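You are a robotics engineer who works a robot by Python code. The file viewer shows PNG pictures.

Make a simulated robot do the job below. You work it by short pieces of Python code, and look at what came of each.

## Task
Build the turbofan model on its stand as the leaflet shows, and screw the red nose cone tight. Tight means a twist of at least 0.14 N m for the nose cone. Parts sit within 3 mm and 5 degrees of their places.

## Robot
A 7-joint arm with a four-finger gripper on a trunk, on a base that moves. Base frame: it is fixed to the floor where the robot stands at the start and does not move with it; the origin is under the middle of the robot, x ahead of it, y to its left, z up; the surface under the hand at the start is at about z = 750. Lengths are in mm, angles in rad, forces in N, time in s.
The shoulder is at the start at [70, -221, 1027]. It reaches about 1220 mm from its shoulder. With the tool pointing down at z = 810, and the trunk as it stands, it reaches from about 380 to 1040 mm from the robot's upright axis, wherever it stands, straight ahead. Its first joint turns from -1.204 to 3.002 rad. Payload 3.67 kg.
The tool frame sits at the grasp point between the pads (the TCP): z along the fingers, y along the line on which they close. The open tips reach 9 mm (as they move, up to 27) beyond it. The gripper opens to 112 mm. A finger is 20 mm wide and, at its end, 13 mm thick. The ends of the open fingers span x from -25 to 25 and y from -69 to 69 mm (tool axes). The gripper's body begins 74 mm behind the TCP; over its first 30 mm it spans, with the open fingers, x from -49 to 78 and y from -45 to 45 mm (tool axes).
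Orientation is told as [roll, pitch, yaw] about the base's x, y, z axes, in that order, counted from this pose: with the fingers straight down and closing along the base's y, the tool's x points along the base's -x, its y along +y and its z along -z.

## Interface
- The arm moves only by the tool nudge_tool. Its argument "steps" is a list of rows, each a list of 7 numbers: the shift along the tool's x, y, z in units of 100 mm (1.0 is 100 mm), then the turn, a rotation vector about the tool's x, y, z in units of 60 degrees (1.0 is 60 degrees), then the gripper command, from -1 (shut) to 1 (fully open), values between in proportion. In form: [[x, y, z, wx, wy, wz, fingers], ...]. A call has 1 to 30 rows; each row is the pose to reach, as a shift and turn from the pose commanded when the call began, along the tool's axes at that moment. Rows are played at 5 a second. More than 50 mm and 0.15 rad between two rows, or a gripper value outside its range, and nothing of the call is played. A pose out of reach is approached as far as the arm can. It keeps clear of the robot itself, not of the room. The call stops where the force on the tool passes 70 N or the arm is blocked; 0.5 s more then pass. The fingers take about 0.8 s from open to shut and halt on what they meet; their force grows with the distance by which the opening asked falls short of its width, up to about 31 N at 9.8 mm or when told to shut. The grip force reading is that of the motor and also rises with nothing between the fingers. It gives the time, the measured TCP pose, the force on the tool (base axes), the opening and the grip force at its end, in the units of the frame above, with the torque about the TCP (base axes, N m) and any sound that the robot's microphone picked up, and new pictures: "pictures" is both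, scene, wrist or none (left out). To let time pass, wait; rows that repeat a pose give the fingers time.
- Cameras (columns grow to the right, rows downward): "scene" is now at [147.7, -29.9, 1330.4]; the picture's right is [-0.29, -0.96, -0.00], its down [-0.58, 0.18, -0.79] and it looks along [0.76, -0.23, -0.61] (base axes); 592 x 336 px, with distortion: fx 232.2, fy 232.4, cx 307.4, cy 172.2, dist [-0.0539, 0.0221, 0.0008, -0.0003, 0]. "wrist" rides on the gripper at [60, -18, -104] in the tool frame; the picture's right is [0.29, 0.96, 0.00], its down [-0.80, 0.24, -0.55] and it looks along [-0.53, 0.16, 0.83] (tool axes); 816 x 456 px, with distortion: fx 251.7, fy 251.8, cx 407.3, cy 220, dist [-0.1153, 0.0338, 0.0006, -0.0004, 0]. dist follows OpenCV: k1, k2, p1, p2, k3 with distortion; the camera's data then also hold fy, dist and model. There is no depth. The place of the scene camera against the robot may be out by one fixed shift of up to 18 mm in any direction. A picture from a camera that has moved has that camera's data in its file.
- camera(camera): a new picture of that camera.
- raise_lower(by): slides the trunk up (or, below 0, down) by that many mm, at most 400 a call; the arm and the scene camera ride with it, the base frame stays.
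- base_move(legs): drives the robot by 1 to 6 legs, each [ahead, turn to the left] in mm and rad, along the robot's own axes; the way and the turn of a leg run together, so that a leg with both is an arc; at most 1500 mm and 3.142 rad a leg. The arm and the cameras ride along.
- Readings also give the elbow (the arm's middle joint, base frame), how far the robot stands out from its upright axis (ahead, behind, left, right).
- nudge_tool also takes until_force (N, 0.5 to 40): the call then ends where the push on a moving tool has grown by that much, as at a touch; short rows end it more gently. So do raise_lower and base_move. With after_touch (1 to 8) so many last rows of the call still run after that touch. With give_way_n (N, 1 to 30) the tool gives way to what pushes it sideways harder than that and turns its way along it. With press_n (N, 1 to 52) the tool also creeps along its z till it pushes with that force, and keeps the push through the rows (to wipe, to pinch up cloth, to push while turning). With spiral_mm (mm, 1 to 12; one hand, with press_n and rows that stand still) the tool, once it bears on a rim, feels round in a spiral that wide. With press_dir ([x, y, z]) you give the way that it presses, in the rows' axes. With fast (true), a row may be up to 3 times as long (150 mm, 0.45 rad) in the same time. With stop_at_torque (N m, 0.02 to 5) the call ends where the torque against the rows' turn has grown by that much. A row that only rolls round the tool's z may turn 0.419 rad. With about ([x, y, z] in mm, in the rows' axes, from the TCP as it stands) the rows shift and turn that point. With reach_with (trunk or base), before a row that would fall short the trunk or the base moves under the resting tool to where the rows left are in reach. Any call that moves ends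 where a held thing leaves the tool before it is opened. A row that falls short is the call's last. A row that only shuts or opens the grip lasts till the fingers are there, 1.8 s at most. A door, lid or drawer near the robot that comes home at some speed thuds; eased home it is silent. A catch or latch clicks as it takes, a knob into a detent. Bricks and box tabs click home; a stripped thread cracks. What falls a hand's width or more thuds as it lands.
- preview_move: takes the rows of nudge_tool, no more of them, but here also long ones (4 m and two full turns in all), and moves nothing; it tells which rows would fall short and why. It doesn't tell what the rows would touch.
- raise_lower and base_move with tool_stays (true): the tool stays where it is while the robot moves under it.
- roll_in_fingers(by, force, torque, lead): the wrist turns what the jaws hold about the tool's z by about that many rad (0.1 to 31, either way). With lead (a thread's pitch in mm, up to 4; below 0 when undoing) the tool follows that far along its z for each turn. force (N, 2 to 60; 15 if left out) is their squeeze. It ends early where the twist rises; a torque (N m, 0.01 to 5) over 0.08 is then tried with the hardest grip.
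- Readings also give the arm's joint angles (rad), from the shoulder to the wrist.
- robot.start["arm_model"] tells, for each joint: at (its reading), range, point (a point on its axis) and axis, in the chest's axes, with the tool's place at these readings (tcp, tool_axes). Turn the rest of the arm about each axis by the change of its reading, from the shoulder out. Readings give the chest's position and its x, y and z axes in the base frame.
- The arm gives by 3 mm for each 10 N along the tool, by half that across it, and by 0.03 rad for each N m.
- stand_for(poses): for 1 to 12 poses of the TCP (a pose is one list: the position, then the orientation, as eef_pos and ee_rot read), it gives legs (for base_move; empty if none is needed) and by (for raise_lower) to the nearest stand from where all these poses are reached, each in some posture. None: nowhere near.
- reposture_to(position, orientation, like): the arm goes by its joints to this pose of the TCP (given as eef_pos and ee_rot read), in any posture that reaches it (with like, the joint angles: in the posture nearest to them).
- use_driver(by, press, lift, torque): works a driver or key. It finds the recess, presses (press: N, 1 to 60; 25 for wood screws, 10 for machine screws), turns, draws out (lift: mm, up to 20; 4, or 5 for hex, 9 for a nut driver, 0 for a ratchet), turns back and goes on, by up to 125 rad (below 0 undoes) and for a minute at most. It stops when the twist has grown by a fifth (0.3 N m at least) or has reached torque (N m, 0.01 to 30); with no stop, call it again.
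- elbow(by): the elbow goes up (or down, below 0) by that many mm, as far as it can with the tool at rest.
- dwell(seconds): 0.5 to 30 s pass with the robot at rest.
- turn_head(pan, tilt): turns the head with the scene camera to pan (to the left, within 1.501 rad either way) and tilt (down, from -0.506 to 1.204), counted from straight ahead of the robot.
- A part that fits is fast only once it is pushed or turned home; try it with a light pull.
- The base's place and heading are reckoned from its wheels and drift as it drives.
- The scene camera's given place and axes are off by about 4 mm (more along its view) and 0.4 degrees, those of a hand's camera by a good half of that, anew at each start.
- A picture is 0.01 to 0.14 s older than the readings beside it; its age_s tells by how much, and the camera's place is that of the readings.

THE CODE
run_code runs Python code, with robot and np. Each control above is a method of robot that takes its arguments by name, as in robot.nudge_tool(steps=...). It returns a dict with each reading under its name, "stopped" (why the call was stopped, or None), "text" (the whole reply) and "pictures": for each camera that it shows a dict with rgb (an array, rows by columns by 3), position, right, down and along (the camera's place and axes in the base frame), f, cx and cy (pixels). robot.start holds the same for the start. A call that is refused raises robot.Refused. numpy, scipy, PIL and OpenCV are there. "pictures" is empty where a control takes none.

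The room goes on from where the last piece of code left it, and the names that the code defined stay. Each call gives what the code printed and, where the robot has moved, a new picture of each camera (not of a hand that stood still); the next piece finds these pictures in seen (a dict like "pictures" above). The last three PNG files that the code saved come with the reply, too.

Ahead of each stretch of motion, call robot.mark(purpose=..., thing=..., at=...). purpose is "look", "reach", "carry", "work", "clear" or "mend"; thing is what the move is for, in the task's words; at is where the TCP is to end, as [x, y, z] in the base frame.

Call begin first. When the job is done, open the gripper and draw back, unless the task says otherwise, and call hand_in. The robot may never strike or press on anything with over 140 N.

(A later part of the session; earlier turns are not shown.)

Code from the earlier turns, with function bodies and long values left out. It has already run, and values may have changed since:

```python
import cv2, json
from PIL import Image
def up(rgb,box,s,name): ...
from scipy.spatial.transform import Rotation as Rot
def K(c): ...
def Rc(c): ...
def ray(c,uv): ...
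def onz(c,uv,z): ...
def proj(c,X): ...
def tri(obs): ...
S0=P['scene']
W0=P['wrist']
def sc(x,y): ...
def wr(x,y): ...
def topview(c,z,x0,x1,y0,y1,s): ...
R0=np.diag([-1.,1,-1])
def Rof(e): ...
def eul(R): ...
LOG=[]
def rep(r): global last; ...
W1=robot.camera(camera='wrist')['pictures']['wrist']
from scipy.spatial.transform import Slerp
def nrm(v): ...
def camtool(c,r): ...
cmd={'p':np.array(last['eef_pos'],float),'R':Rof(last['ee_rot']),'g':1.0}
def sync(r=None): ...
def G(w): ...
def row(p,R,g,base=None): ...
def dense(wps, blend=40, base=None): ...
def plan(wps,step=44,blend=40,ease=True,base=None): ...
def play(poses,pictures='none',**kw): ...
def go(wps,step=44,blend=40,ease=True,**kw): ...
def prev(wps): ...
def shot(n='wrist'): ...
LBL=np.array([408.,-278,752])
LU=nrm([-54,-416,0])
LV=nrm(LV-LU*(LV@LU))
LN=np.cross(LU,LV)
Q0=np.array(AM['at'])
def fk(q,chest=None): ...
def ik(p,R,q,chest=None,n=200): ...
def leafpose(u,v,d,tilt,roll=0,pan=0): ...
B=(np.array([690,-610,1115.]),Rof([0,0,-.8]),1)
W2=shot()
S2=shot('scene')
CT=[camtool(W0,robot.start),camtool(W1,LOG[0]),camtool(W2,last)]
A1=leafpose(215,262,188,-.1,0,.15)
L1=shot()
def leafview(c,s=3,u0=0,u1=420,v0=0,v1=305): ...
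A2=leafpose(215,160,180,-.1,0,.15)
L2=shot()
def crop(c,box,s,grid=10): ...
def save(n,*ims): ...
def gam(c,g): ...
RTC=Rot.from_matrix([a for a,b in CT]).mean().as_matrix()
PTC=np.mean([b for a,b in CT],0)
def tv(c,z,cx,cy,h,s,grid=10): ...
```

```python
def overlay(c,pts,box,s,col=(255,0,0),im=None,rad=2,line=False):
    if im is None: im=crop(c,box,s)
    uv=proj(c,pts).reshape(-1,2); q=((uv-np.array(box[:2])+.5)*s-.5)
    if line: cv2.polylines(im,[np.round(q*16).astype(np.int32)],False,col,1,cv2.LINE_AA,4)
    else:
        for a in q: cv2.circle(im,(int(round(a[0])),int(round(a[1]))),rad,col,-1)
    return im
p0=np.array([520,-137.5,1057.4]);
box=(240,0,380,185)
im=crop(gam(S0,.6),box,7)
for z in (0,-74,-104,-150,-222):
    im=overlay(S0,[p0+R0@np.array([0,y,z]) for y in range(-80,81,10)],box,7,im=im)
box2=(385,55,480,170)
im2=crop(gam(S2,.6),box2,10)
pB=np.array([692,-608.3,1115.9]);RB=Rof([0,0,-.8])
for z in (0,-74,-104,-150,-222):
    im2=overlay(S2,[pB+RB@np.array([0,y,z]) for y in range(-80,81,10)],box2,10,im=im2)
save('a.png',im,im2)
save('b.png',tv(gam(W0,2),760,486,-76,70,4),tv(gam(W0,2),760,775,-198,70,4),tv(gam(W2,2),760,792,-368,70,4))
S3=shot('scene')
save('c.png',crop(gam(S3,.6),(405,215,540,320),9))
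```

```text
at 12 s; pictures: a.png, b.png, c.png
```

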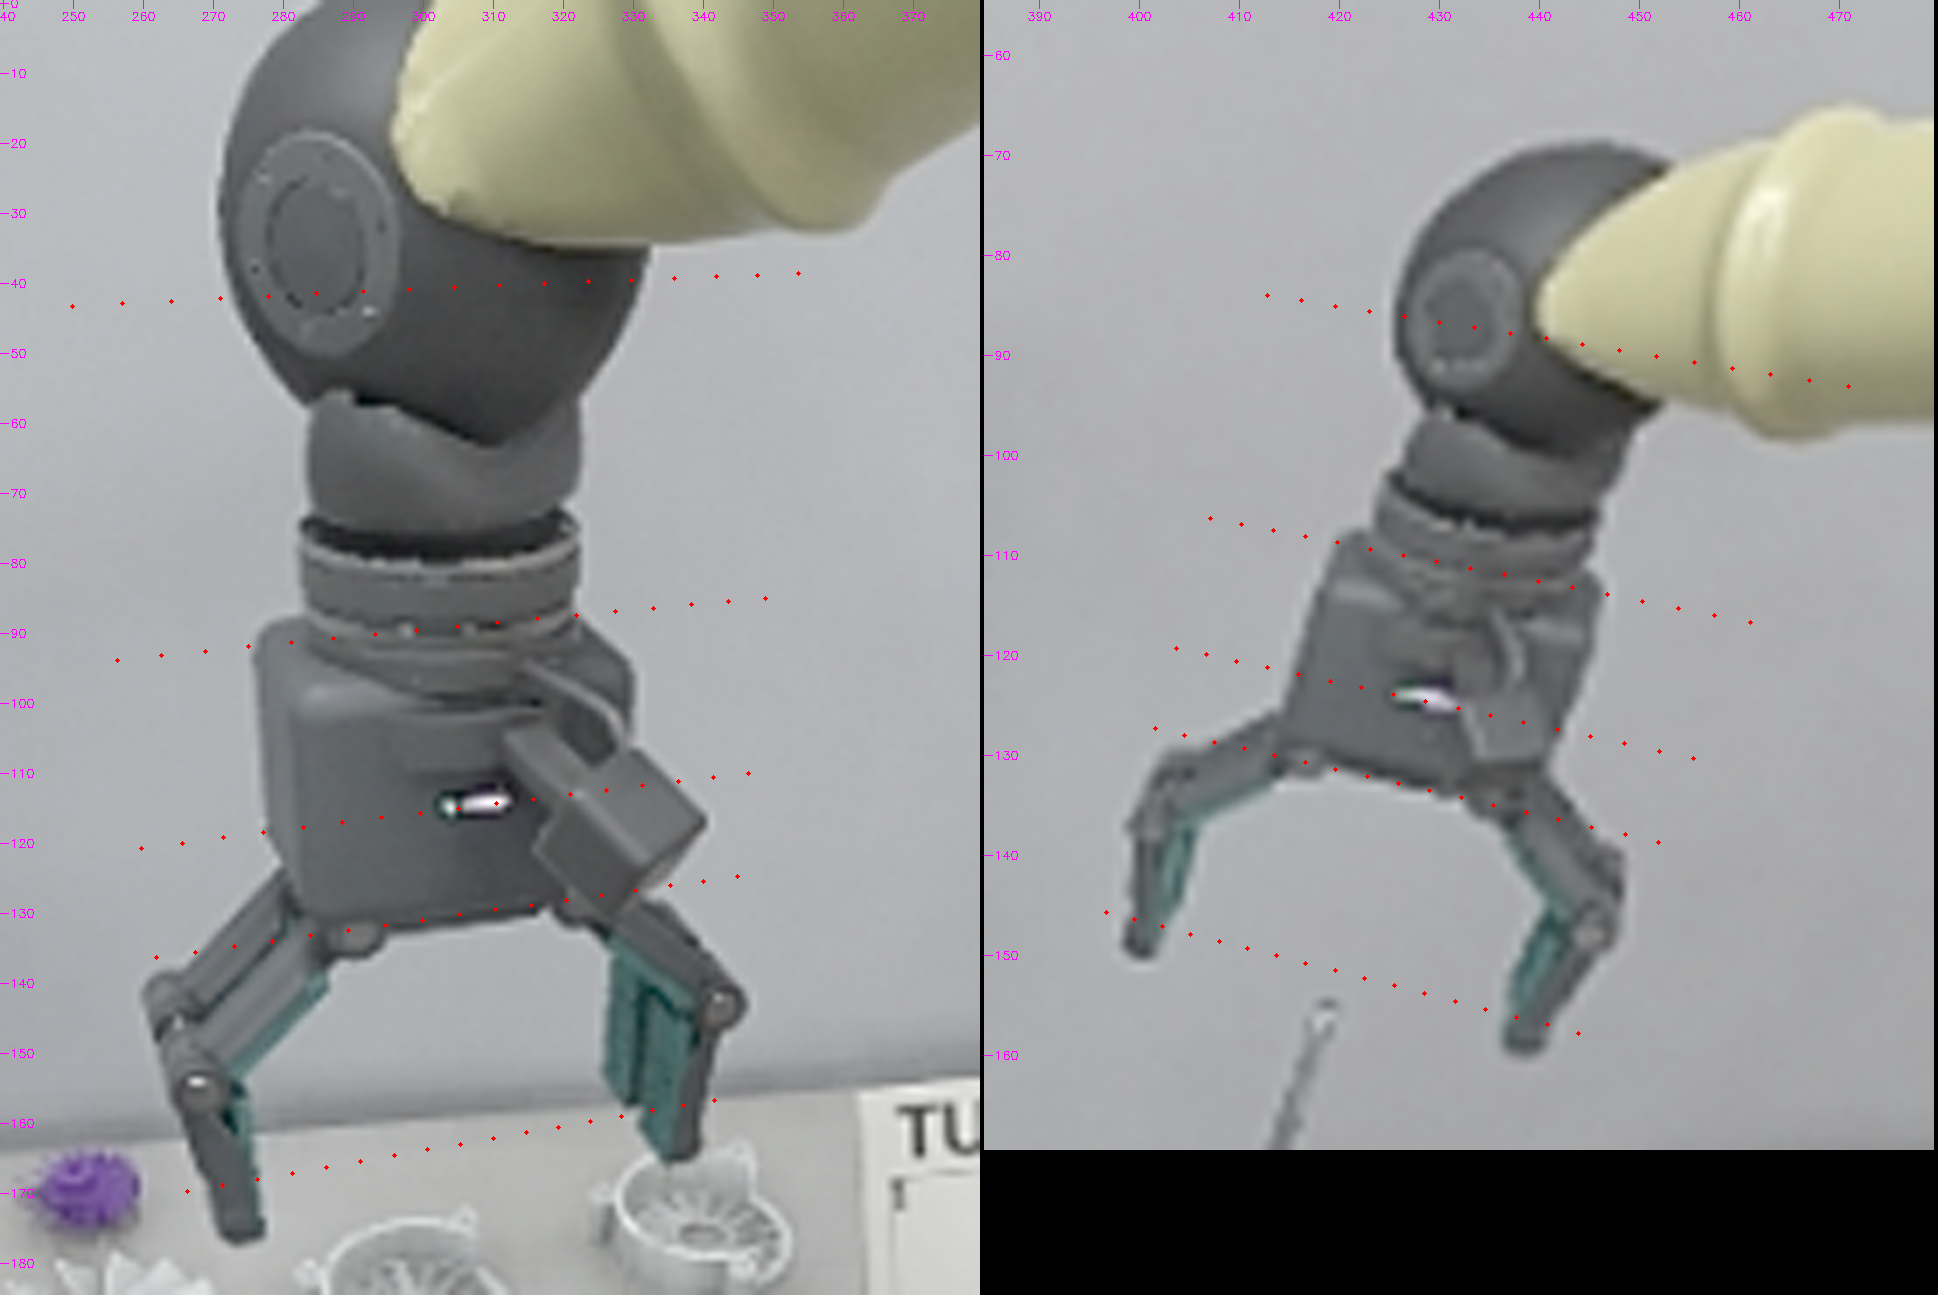

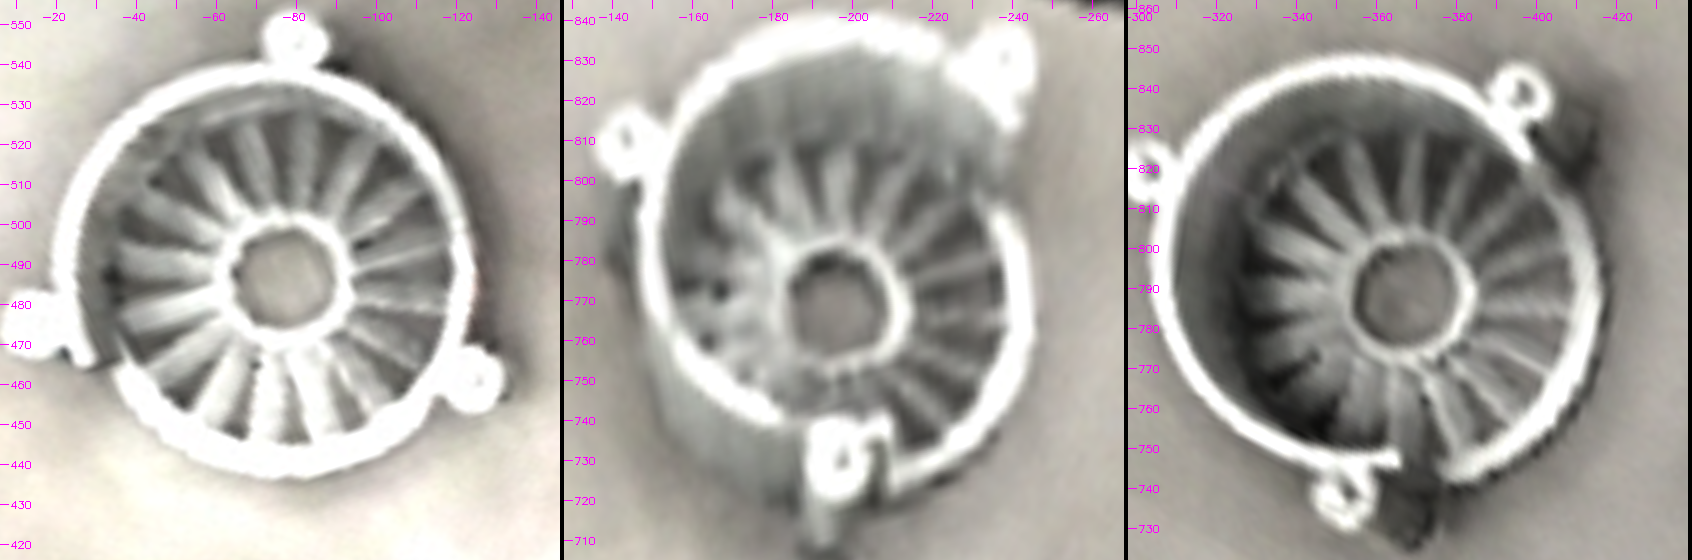

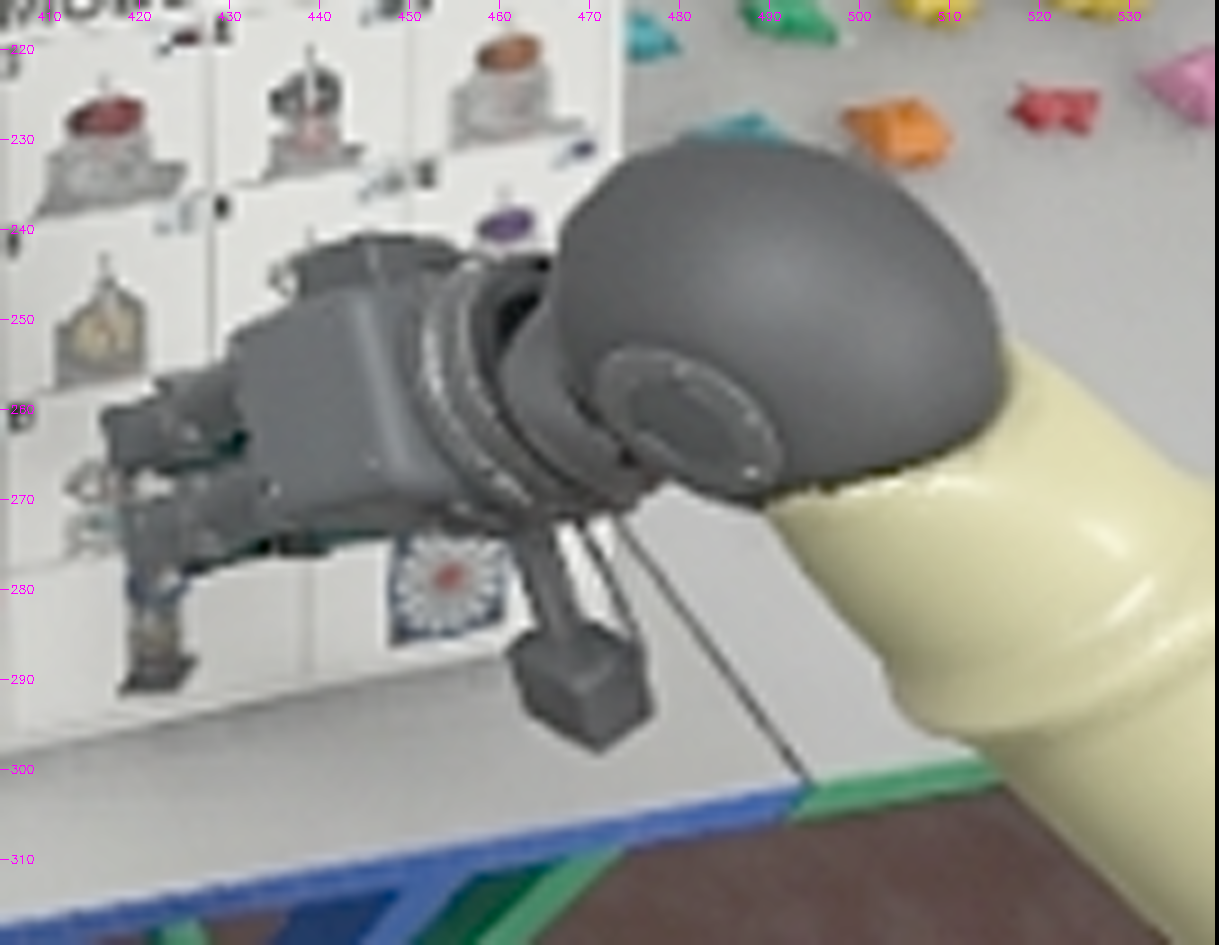

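```python
TZ=750.
def ztip(w): return 27-18*(max(w-20,0)/92)**2
def boxpts(x0,x1,y0,y1,z0,z1,st=6):
    g=np.meshgrid(*[np.linspace(a,b,max(2,int((b-a)/st)+1)) for a,b in((x0,x1),(y0,y1),(z0,z1))],indexing='ij')
    Pn=np.stack([a.ravel() for a in g],1)
    m=np.isclose(Pn[:,0],x0)|np.isclose(Pn[:,0],x1)|np.isclose(Pn[:,1],y0)|np.isclose(Pn[:,1],y1)|np.isclose(Pn[:,2],z0)|np.isclose(Pn[:,2],z1)
    return Pn[m]
_s=np.random.RandomState(0).randn(500,3);_s/=np.linalg.norm(_s,axis=1,keepdims=True)
BODY=np.vstack([boxpts(-32,32,-45,45,-145,-74),boxpts(-49,-30,-25,25,-135,-80),boxpts(52,90,-40,-2,-137,-96),_s*50+[0,0,-222],boxpts(-30,30,-30,30,-190,-145,10)])
def fingers(w):
    zt=ztip(w);o=[]
    for sx in(-1,1):
        for sy in(-1,1):
            a=boxpts(5,25,w/2,w/2+13,zt-36,zt,4); b=boxpts(5,25,w/2,w/2+20,zt-54,zt-36,5)
            c=np.vstack([boxpts(5,25,0,22,0,.1,7)+[0,(w/2)*(1-u)+18*u,(zt-54)*(1-u)-74*u] for u in np.linspace(0,1,6)])
            o.append(np.vstack([a,b,c])*[sx,sy,1])
    return np.vstack(o)
OBJ={'red':(483,-213,45,30),'green':(620,-215,44,30),'teal':(640,66,39,30),'purple':(928,-38,33,30),'fan':(795,-35,68,30),'blue':(805,143,76,45),'whiteL':(486,-76,63,33),'whiteM':(773,-198,63,33),'whiteR':(790,-368,63,33),'greyM':(622,-87,63,33),'greyL':(537,217,63,33),'cone':(470,83,16,36),'p1':(395,-217,7,30),'p2':(519,45,7,30),'p3':(575,100,7,30),'p4':(680,175,7,30),'p5':(628,-412,7,30),'p6':(668,-555,7,30),'sleeve':(665,-455,12,45),'orange':(622,-700,42,30),'black':(758,-528,63,50)}
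SH=np.array([753.,-682.]); SHTOP=1040.; STACK=[798.]
def dcyl(X,x,y,r,top):
    a=np.hypot(X[:,0]-x,X[:,1]-y)-r;b=X[:,2]-top
    return np.where((a>0)&(b>0),np.hypot(a,b),np.maximum(a,b))
def dleaf(X):
    d=X-LBL;u=d@LU;v=d@LV;n=d@LN
    return np.sqrt(np.maximum(0,np.maximum(-u,u-422))**2+np.maximum(0,np.maximum(-v,v-308))**2+n**2)-3
def dists(X,skip=()):
    o={'leaf':dleaf(X).min(),'table':(X[:,2]-TZ).min(),'wall':((np.array([885,-683])-X[:,:2])@nrm([.99,-.15])).min(),'shaft':dcyl(X,*SH,4.6,SHTOP).min(),'stack':dcyl(X,*SH,63,STACK[0]).min()}
    for k,(x,y,rr,h) in OBJ.items(): o[k]=dcyl(X,x,y,rr,TZ+h).min()
    return {k:v for k,v in o.items() if k not in skip}
def check(poses,skip=(),held=None,lim=30):
    best={};wd=[]
    sh=fk(Q0)[2][1]
    if len(poses)>1:
        ps=[poses[0]]
        for A,B in zip(poses,poses[1:]):
            sl=Slerp([0,1],Rot.from_matrix([A[1],B[1]]))
            ps+=[((1-u)*np.array(A[0])+u*np.array(B[0]),sl(u).as_matrix(),(1-u)*A[2]+u*B[2]) for u in(.33,.67,1)]
    else: ps=poses
    for i,(p,R,g) in enumerate(ps):
        X=np.vstack([BODY,fingers((g+1)*56)]+([held] if held is not None else []))@R.T+p
        for k,v in dists(X,skip).items():
            if v<best.get(k,(1e9,))[0]: best[k]=(v,i/3)
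        wd.append(np.linalg.norm(p-R[:,2]*222-sh))
    print('clear:',{k:(round(v),round(i,1)) for k,(v,i) in best.items() if v<lim},'wrist-shoulder',round(min(wd)),round(max(wd)),'rows',len(poses))
def forearm(r=None):
    r=r or last; pts=fk(r['joint angles'],r['chest position'])[2]
    X=np.linspace(pts[3],pts[5],30); return round(dleaf(X).min()-48), round(dcyl(X,*SH,4.6,SHTOP).min()-48)
def prevp(poses):
    k=max(1,int(np.ceil(len(poses)/28))); ps=poses[::-1][::k][::-1]
    r=robot.preview_move(steps=[row(*q) for q in ps]); print(r['text'])
D=np.pi/180
def Rlean(yaw,th): return Rof([0,-th,yaw])
def casing_grasp(c,back,ztop,phi=55*D,th=33*D,depth=15,s0=-4.0,rg=46.3,w=6):
    az=back+phi; er=np.array([np.cos(az),np.sin(az),0]); R=Rlean(az-np.pi/2,th)
    et=np.array([-np.sin(az),np.cos(az),0])   # lean direction
    corner=np.array([c[0],c[1],ztop-depth])+er*rg-et*s0
    return corner-R@np.array([25,0,ztip(w)]),R
pg,Rg=casing_grasp((622,-87),-12*D,778)
print(pg,eul(Rg),Rg[:,2])
pre=pg+[0,0,70]
path=plan([((450,-430,1040),Rof([.1,-.15,-.45]),G(20),60),((560,-200,1060),Rof([0,-.25,-.65]),G(30),100),(pre,Rg,G(30))])
check(path);prevp(path)
ps,Rs=casing_grasp(SH,-8.5*D,821);check([(ps,Rs,G(6))],lim=150)
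```

```text
[657.4 -57.1 799.3] [ 0.  -0.6 -0.8] [ 0.4 -0.4 -0.8]
clear: {'leaf': (5, 6.0)} wrist-shoulder 381 595 rows 16
every row is in reach
clear: {'leaf': (127, 0.0), 'table': (56, 0.0), 'wall': (64, 0.0), 'shaft': (7, 0.0), 'stack': (8, 0.0), 'p6': (95, 0.0), 'sleeve': (127, 0.0), 'orange': (113, 0.0), 'black': (45, 0.0)} wrist-shoulder 749 749 rows 1
at 12 s; pictures: scene, wrist
```

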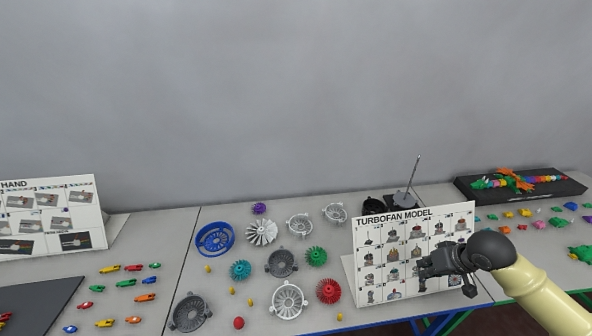

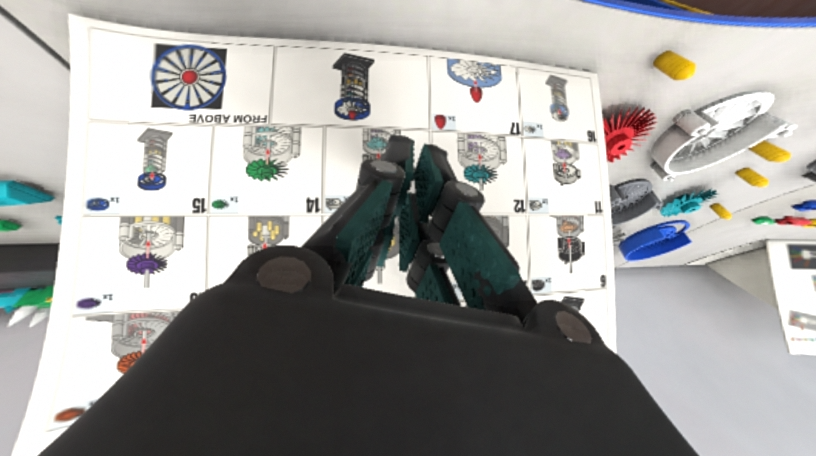

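```python
THC=35*D
pg,Rg=casing_grasp((622,-87),-12*D,778,th=THC)
pre=pg+[0,0,60]
path=plan([((455,-460,1085),Rof([.1,-.15,-.45]),G(15),70),((570,-220,1110),Rof([0,-.25,-.65]),G(25),120),(pre,Rg,G(30))])
check(path);prevp(path)
```

```text
clear: {'leaf': (25, 0.0)} wrist-shoulder 385 598 rows 18
every row is in reach
at 12 s; pictures: scene, wrist
```

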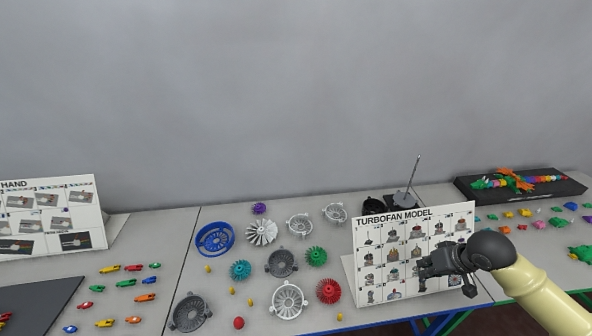

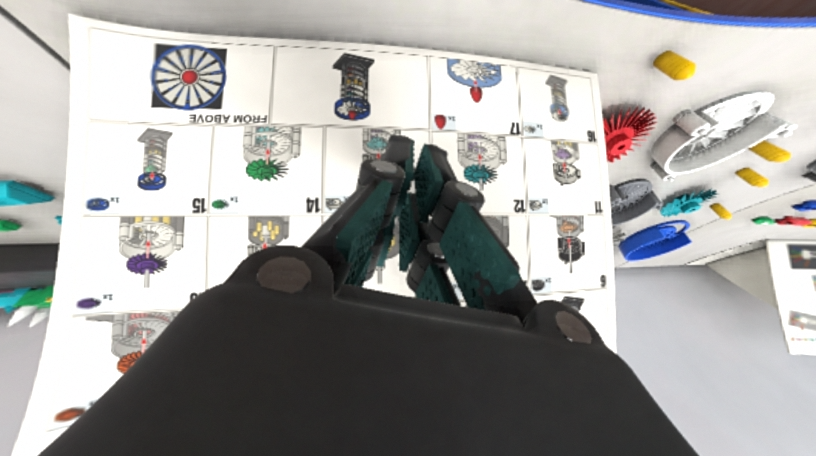

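```python
robot.mark(purpose='reach',thing='first grey casing',at=pg.tolist())
r=play(path)
def look():
    c=shot(); CT.append(camtool(c,last)); return c
W3=look();print(forearm(),CT[-1][1],cmd['p'])
save('a.png',crop(gam(W3,.7),(130,20,500,300),4))
```

```text
t 16.3 pos [659.7, -54.7, 861.1] rot [-0.006, -0.609, -0.817] F [0.0, -0.7, -0.5] T [-0.01, 0.01, -0.02] w 29.5 gf 0.0 stop None
   q [1.881, 0.211, 0.777, 2.002, -1.93, -1.318, 2.669] elbow [566.4, -304.3, 1379.9] chest z 1247.7
    {"joints allow a turn about the tool's z of": [0.698, -5.76]}
(199, 489) [  60.8  -19.8 -104.3] [656.5 -56.1 859.5]
at 16 s; pictures: scene, wrist, a.png
```

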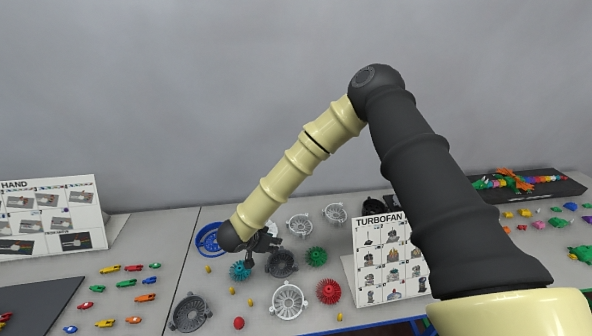

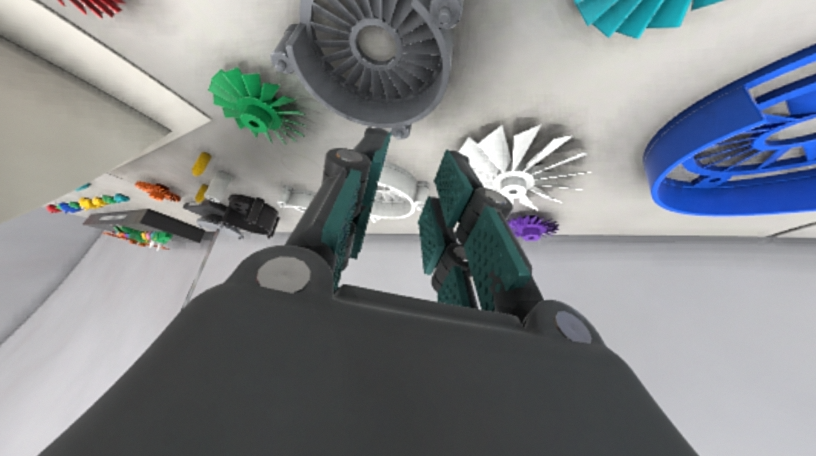

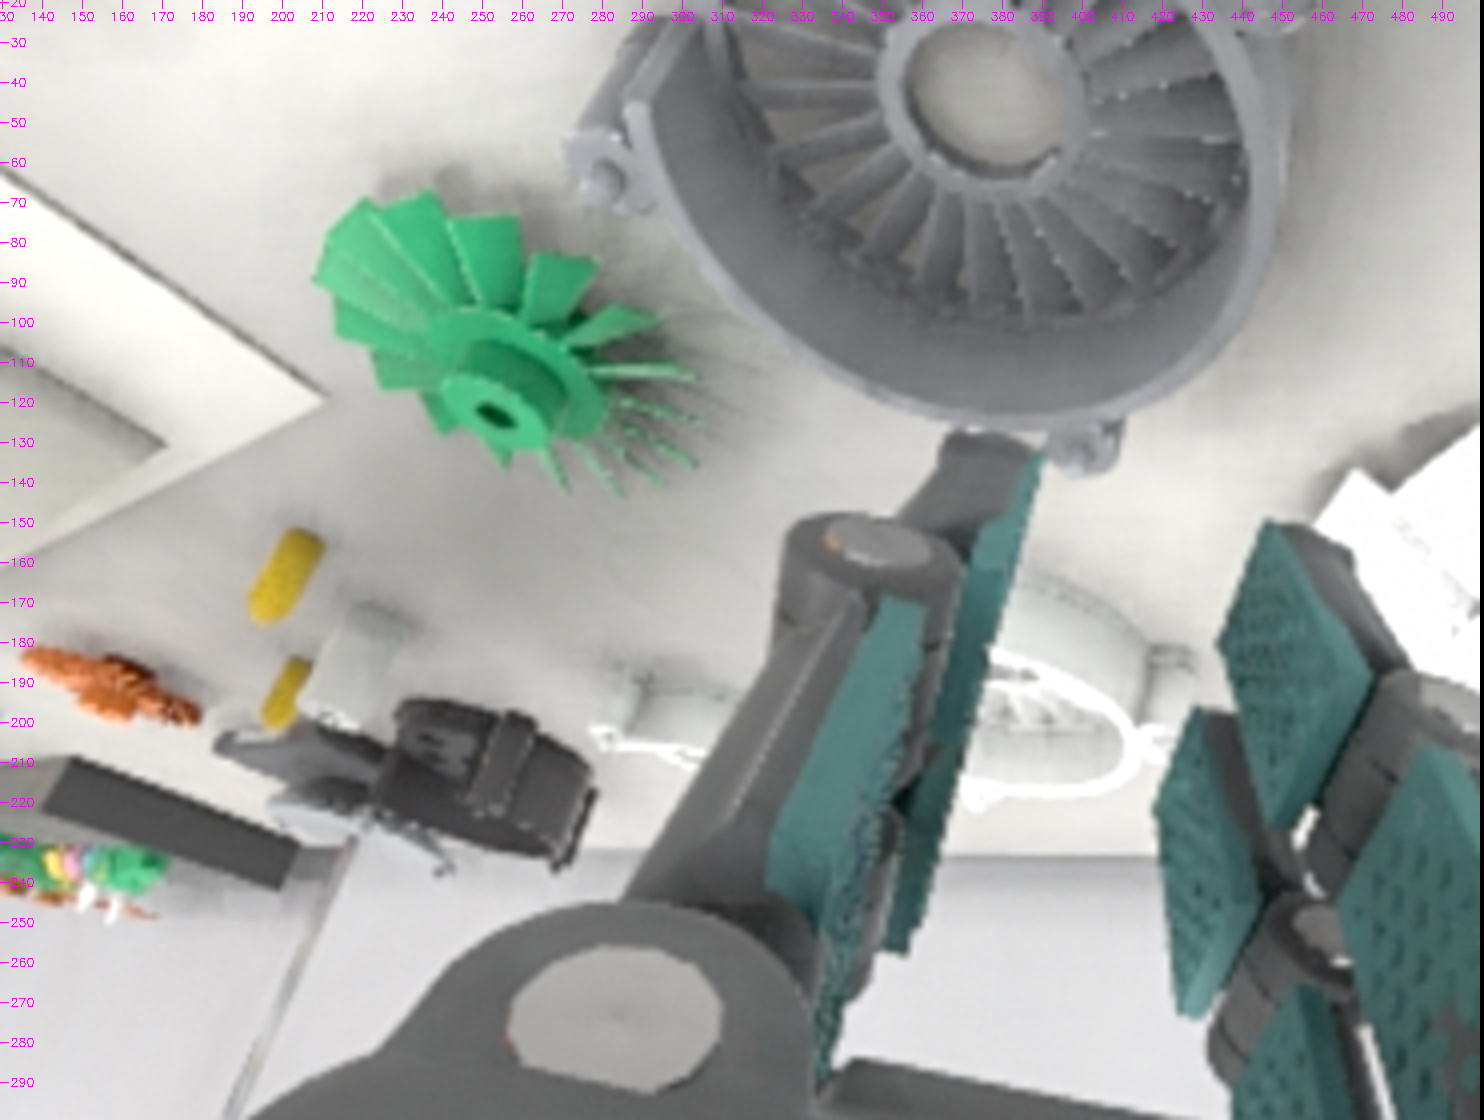

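```python
RTC=Rot.from_matrix([a for a,b in CT]).mean().as_matrix(); PTC=np.mean([b for a,b in CT],0); print(PTC)
def toolof(c):
    R=Rc(c)@RTC.T; return c['position']-R@PTC,R
for c,r_,cm in((W2,LOG[1],B),(L1,LOG[2],A1),(L2,LOG[3],A2),(W3,LOG[4],(pre,Rg))):
    p,R=toolof(c); f=fk(r_['joint angles'],r_['chest position'])
    print('cam-cmd',p-cm[0],Rot.from_matrix(R@cm[1].T).as_rotvec()*1000,'| read-cmd',np.array(r_['eef_pos'])-cm[0],Rot.from_matrix(Rof(r_['ee_rot'])@cm[1].T).as_rotvec()*1000,'| fk-cmd',f[0]-cm[0],Rot.from_matrix(f[1]@cm[1].T).as_rotvec()*1000)
for c in (W0,W1): print(toolof(c)[0],eul(toolof(c)[1])*1000)
save('a.png',crop(gam(W3,.8),(260,0,480,150),7))
save('b.png',crop(gam(W0,.8),(380,135,470,220),10),crop(gam(W1,.8),(385,110,450,175),12))
```

```text
[  60.7  -17.8 -103.7]
cam-cmd [2.5 2.  0.9] [-5.4 -3.4 -0.5] | read-cmd [2.1 1.7 0.9] [-5.  -0.6 -1. ] | fk-cmd [2.4 0.9 1.5] [-7.7 -2.5 -0.3]
cam-cmd [2.1 0.9 1.5] [-1.6 -2.9 -0.2] | read-cmd [1.4 0.3 0.5] [-2.7 -4.6  0.3] | fk-cmd [2.6 1.8 2.7] [-3.1 -5.1 -0.5]
cam-cmd [ 2.   1.1 -0.1] [-2.1 -3.6  0.6] | read-cmd [2.2 1.2 1. ] [-2.7 -4.6  0.3] | fk-cmd [3.3 2.7 0.8] [-2.2 -3.4  1.5]
cam-cmd [1.4 0.4 2. ] [-2.4  5.7  0.5] | read-cmd [3.2 1.4 1.6] [-2.   4.9 -0.1] | fk-cmd [1.7 2.5 2.6] [-2.8  4.2  0.2]
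[ 519.8 -137.5 1057.6] [-0.1  1.1  0.6]
[ 519.3 -138.1 1276.8] [ 0.2 -0.2 -1.1]
at 16 s; pictures: a.png, b.png
```

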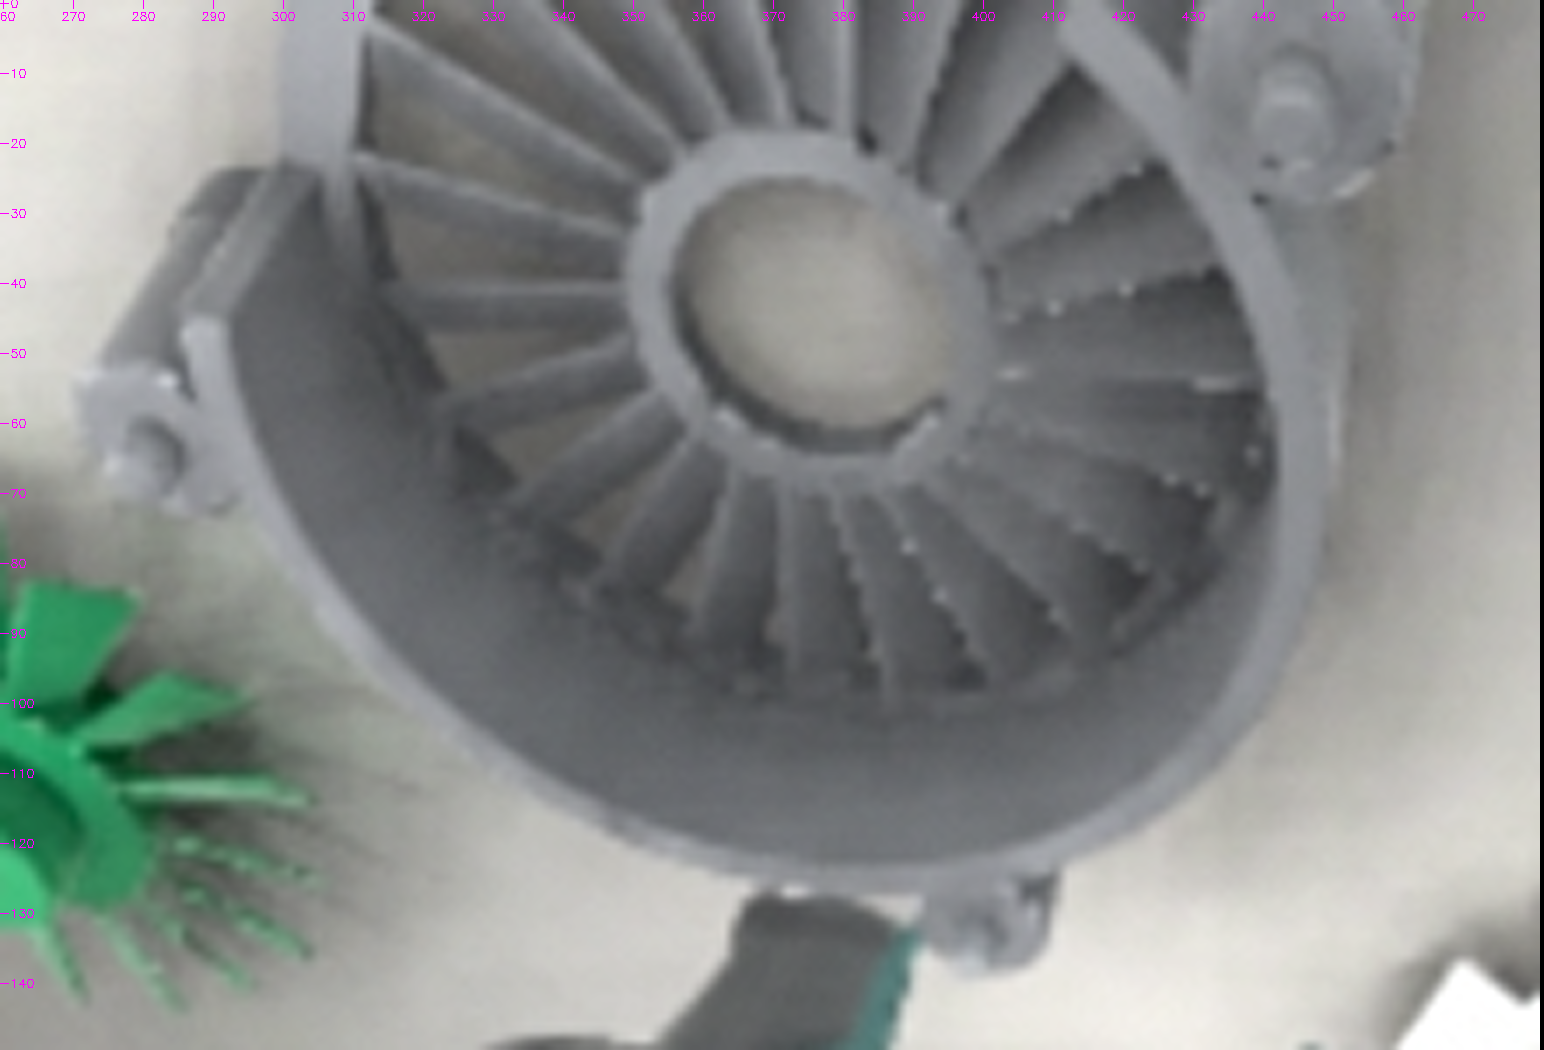

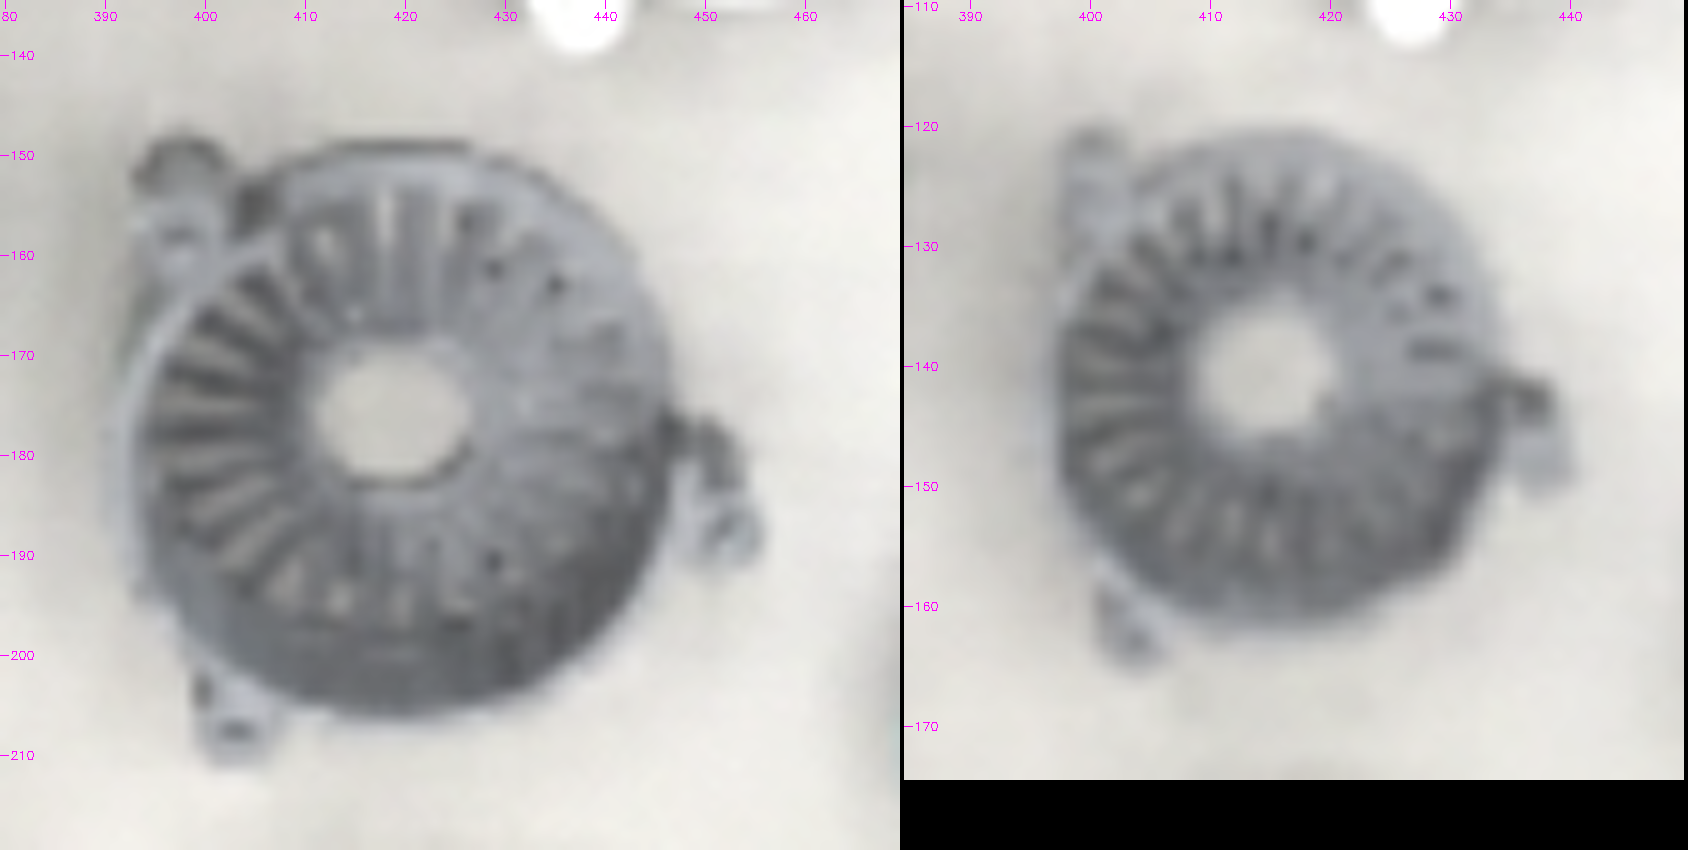

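```python
from scipy.optimize import least_squares
from scipy.ndimage import map_coordinates, gaussian_filter
def fuse(c,r):
    p1,R1=toolof(c); p2,R2=np.array(r['eef_pos']),Rof(r['ee_rot'])
    p=(p1+p2)/2; R=Rot.from_matrix([R1,R2]).mean().as_matrix()
    d=dict(c); d['tp'],d['tR']=p,R; setcam(d); return d
HE=np.zeros(6)  # hand-eye correction (tool frame): shift, rotvec
def setcam(d):
    M=d['tR']@Rot.from_rotvec(HE[3:]).as_matrix()@RTC
    d['position']=d['tp']+d['tR']@(PTC+HE[:3]); d['right'],d['down'],d['along']=M.T
VIEWS=[]
def look():
    c=shot(); CT.append(camtool(c,last)); d=fuse(c,last); d['raw']=c; d['r']=last; VIEWS.append(d); return d
W0r,W1r,W2r,L1r,L2r,W3r=W0,W1,W2,L1,L2,W3
W0,W1,W2,L1,L2,W3=[fuse(c,r_) for c,r_ in zip((W0,W1,W2,L1,L2,W3),[robot.start]+LOG[:5])]
VIEWS+=[W0,W1,W2,L1,L2,W3]
print('pegR',*tri([(W3,(281.2,63)),(W0,(397.3,157.8))]))
print('pegL',*tri([(W3,(444.7,12.5)),(W0,(451.8,187))]))
print('pegB',*tri([(W3,(399.7,131)),(W0,(402.8,207.2))]))
print('ring',*tri([(W3,(375.5,45)),(W0,(418.8,176.6)),(W1,(414.8,140.3))]))
print('green',*tri([(W3,(253.3,122.5)),(W0,(345,156.8))]))
save('a.png',tv(W3,777,622,-87,70,6,5),tv(W3,756,622,-87,70,6,5))
```

```text
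pegR [ 596.9 -131.1  775.4] [array([-1.1, -1.8]), array([-0.3,  0.7])]
pegL [621.6 -27.5 773.3] [array([-1.4, -4.9]), array([-0.4,  1.2])]
pegB [683.  -96.5 773.8] [array([-0.7, -1.1]), array([-0. ,  0.6])]
ring [627.3 -84.5 748.7] [array([-2.1, -2.7]), array([-0.5, -0.3]), array([0.3, 1.1])]
green [ 617.8 -211.6  775.7] [array([-0.2, -0.3]), array([-0.1,  0.2])]
at 16 s; pictures: a.png
```

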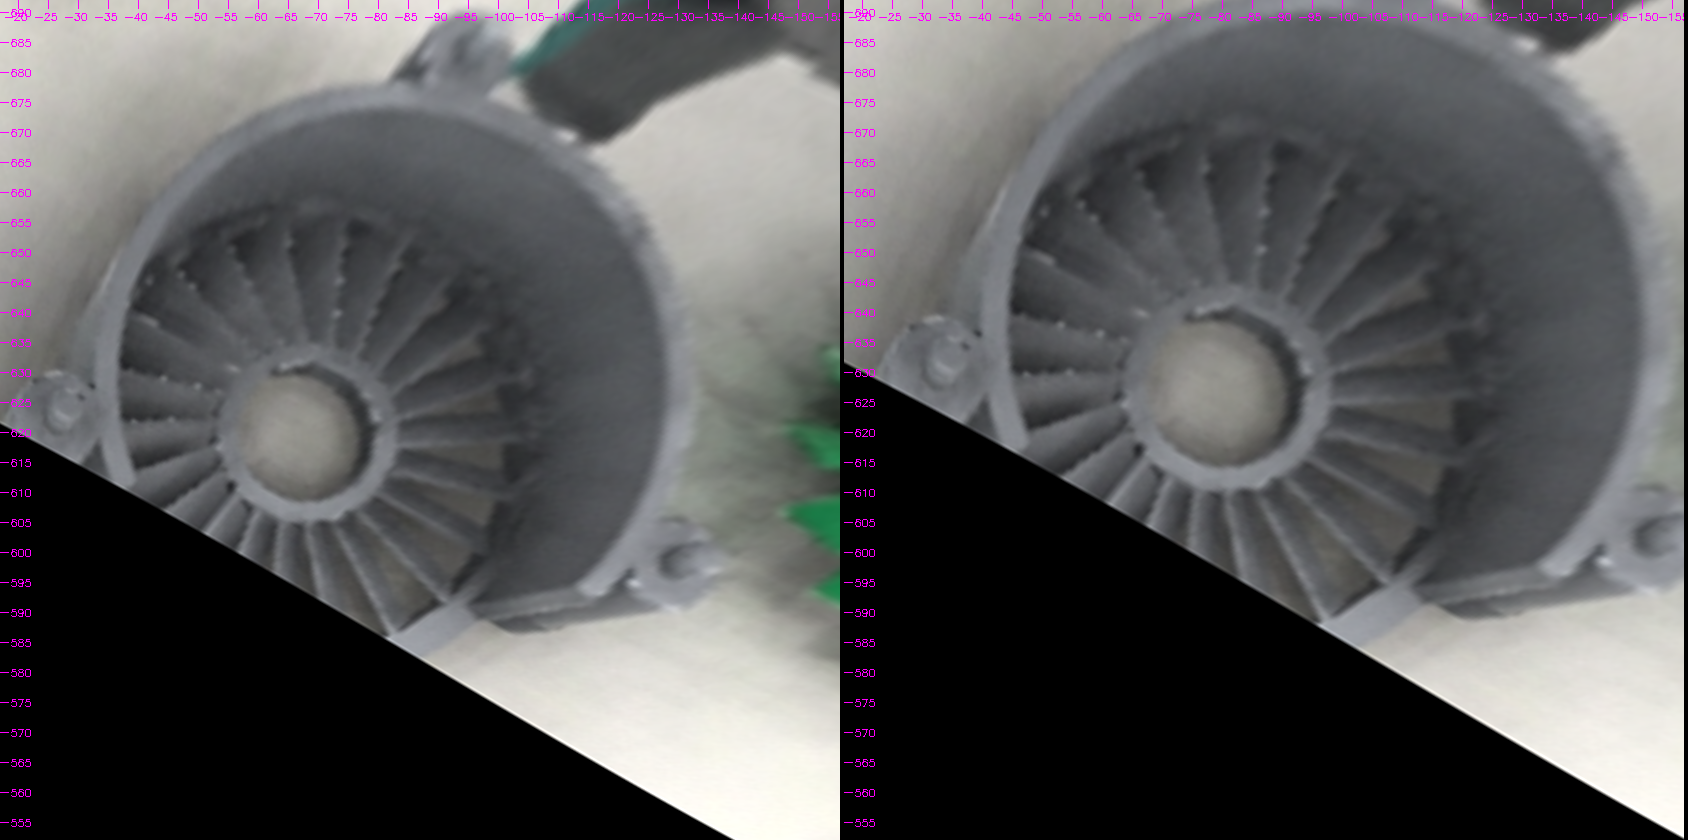

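```python
def marks(c,pts,h=14,s=9,g=1):
    out=[]
    for (x,y) in pts:
        x0=int(np.clip(round(x)-h,0,c['rgb'].shape[1]-2*h));y0=int(np.clip(round(y)-h,0,c['rgb'].shape[0]-2*h))
        im=crop(gam(c,g),(x0,y0,x0+2*h,y0+2*h),s,5)
        cv2.drawMarker(im,(int((x-x0+.5)*s),int((y-y0+.5)*s)),(255,0,0),0,7,1); out.append(im)
    return np.hstack(out)
def vs(*ims):
    w=max(i.shape[1] for i in ims); return np.vstack([np.pad(i,((0,4),(0,w-i.shape[1]),(0,0))) for i in ims])
save('a.png',vs(marks(W0,[(299.5,117),(527,185),(295,177),(498,230),(418,258),(364,65.5),(493.5,211)]),
  marks(W3,[(390,133),(447,149.5),(378,197),(429,197),(513.5,188),(533,231),(211,119.5)]),
  marks(W1,[(413,203),(399,240),(332,104),(366,124),(380,63),(466,164),(157,71)]),
  marks(W2,[(345.5,85),(501,26.5),(306,51.5),(434.5,65),(562,48),(600,82),(549,118)]),
  marks(W3,[(196,174),(198,201),(211,199),(280,203),(373,220),(423,207),(240,237)])))
```

```text
at 16 s; pictures: a.png
```

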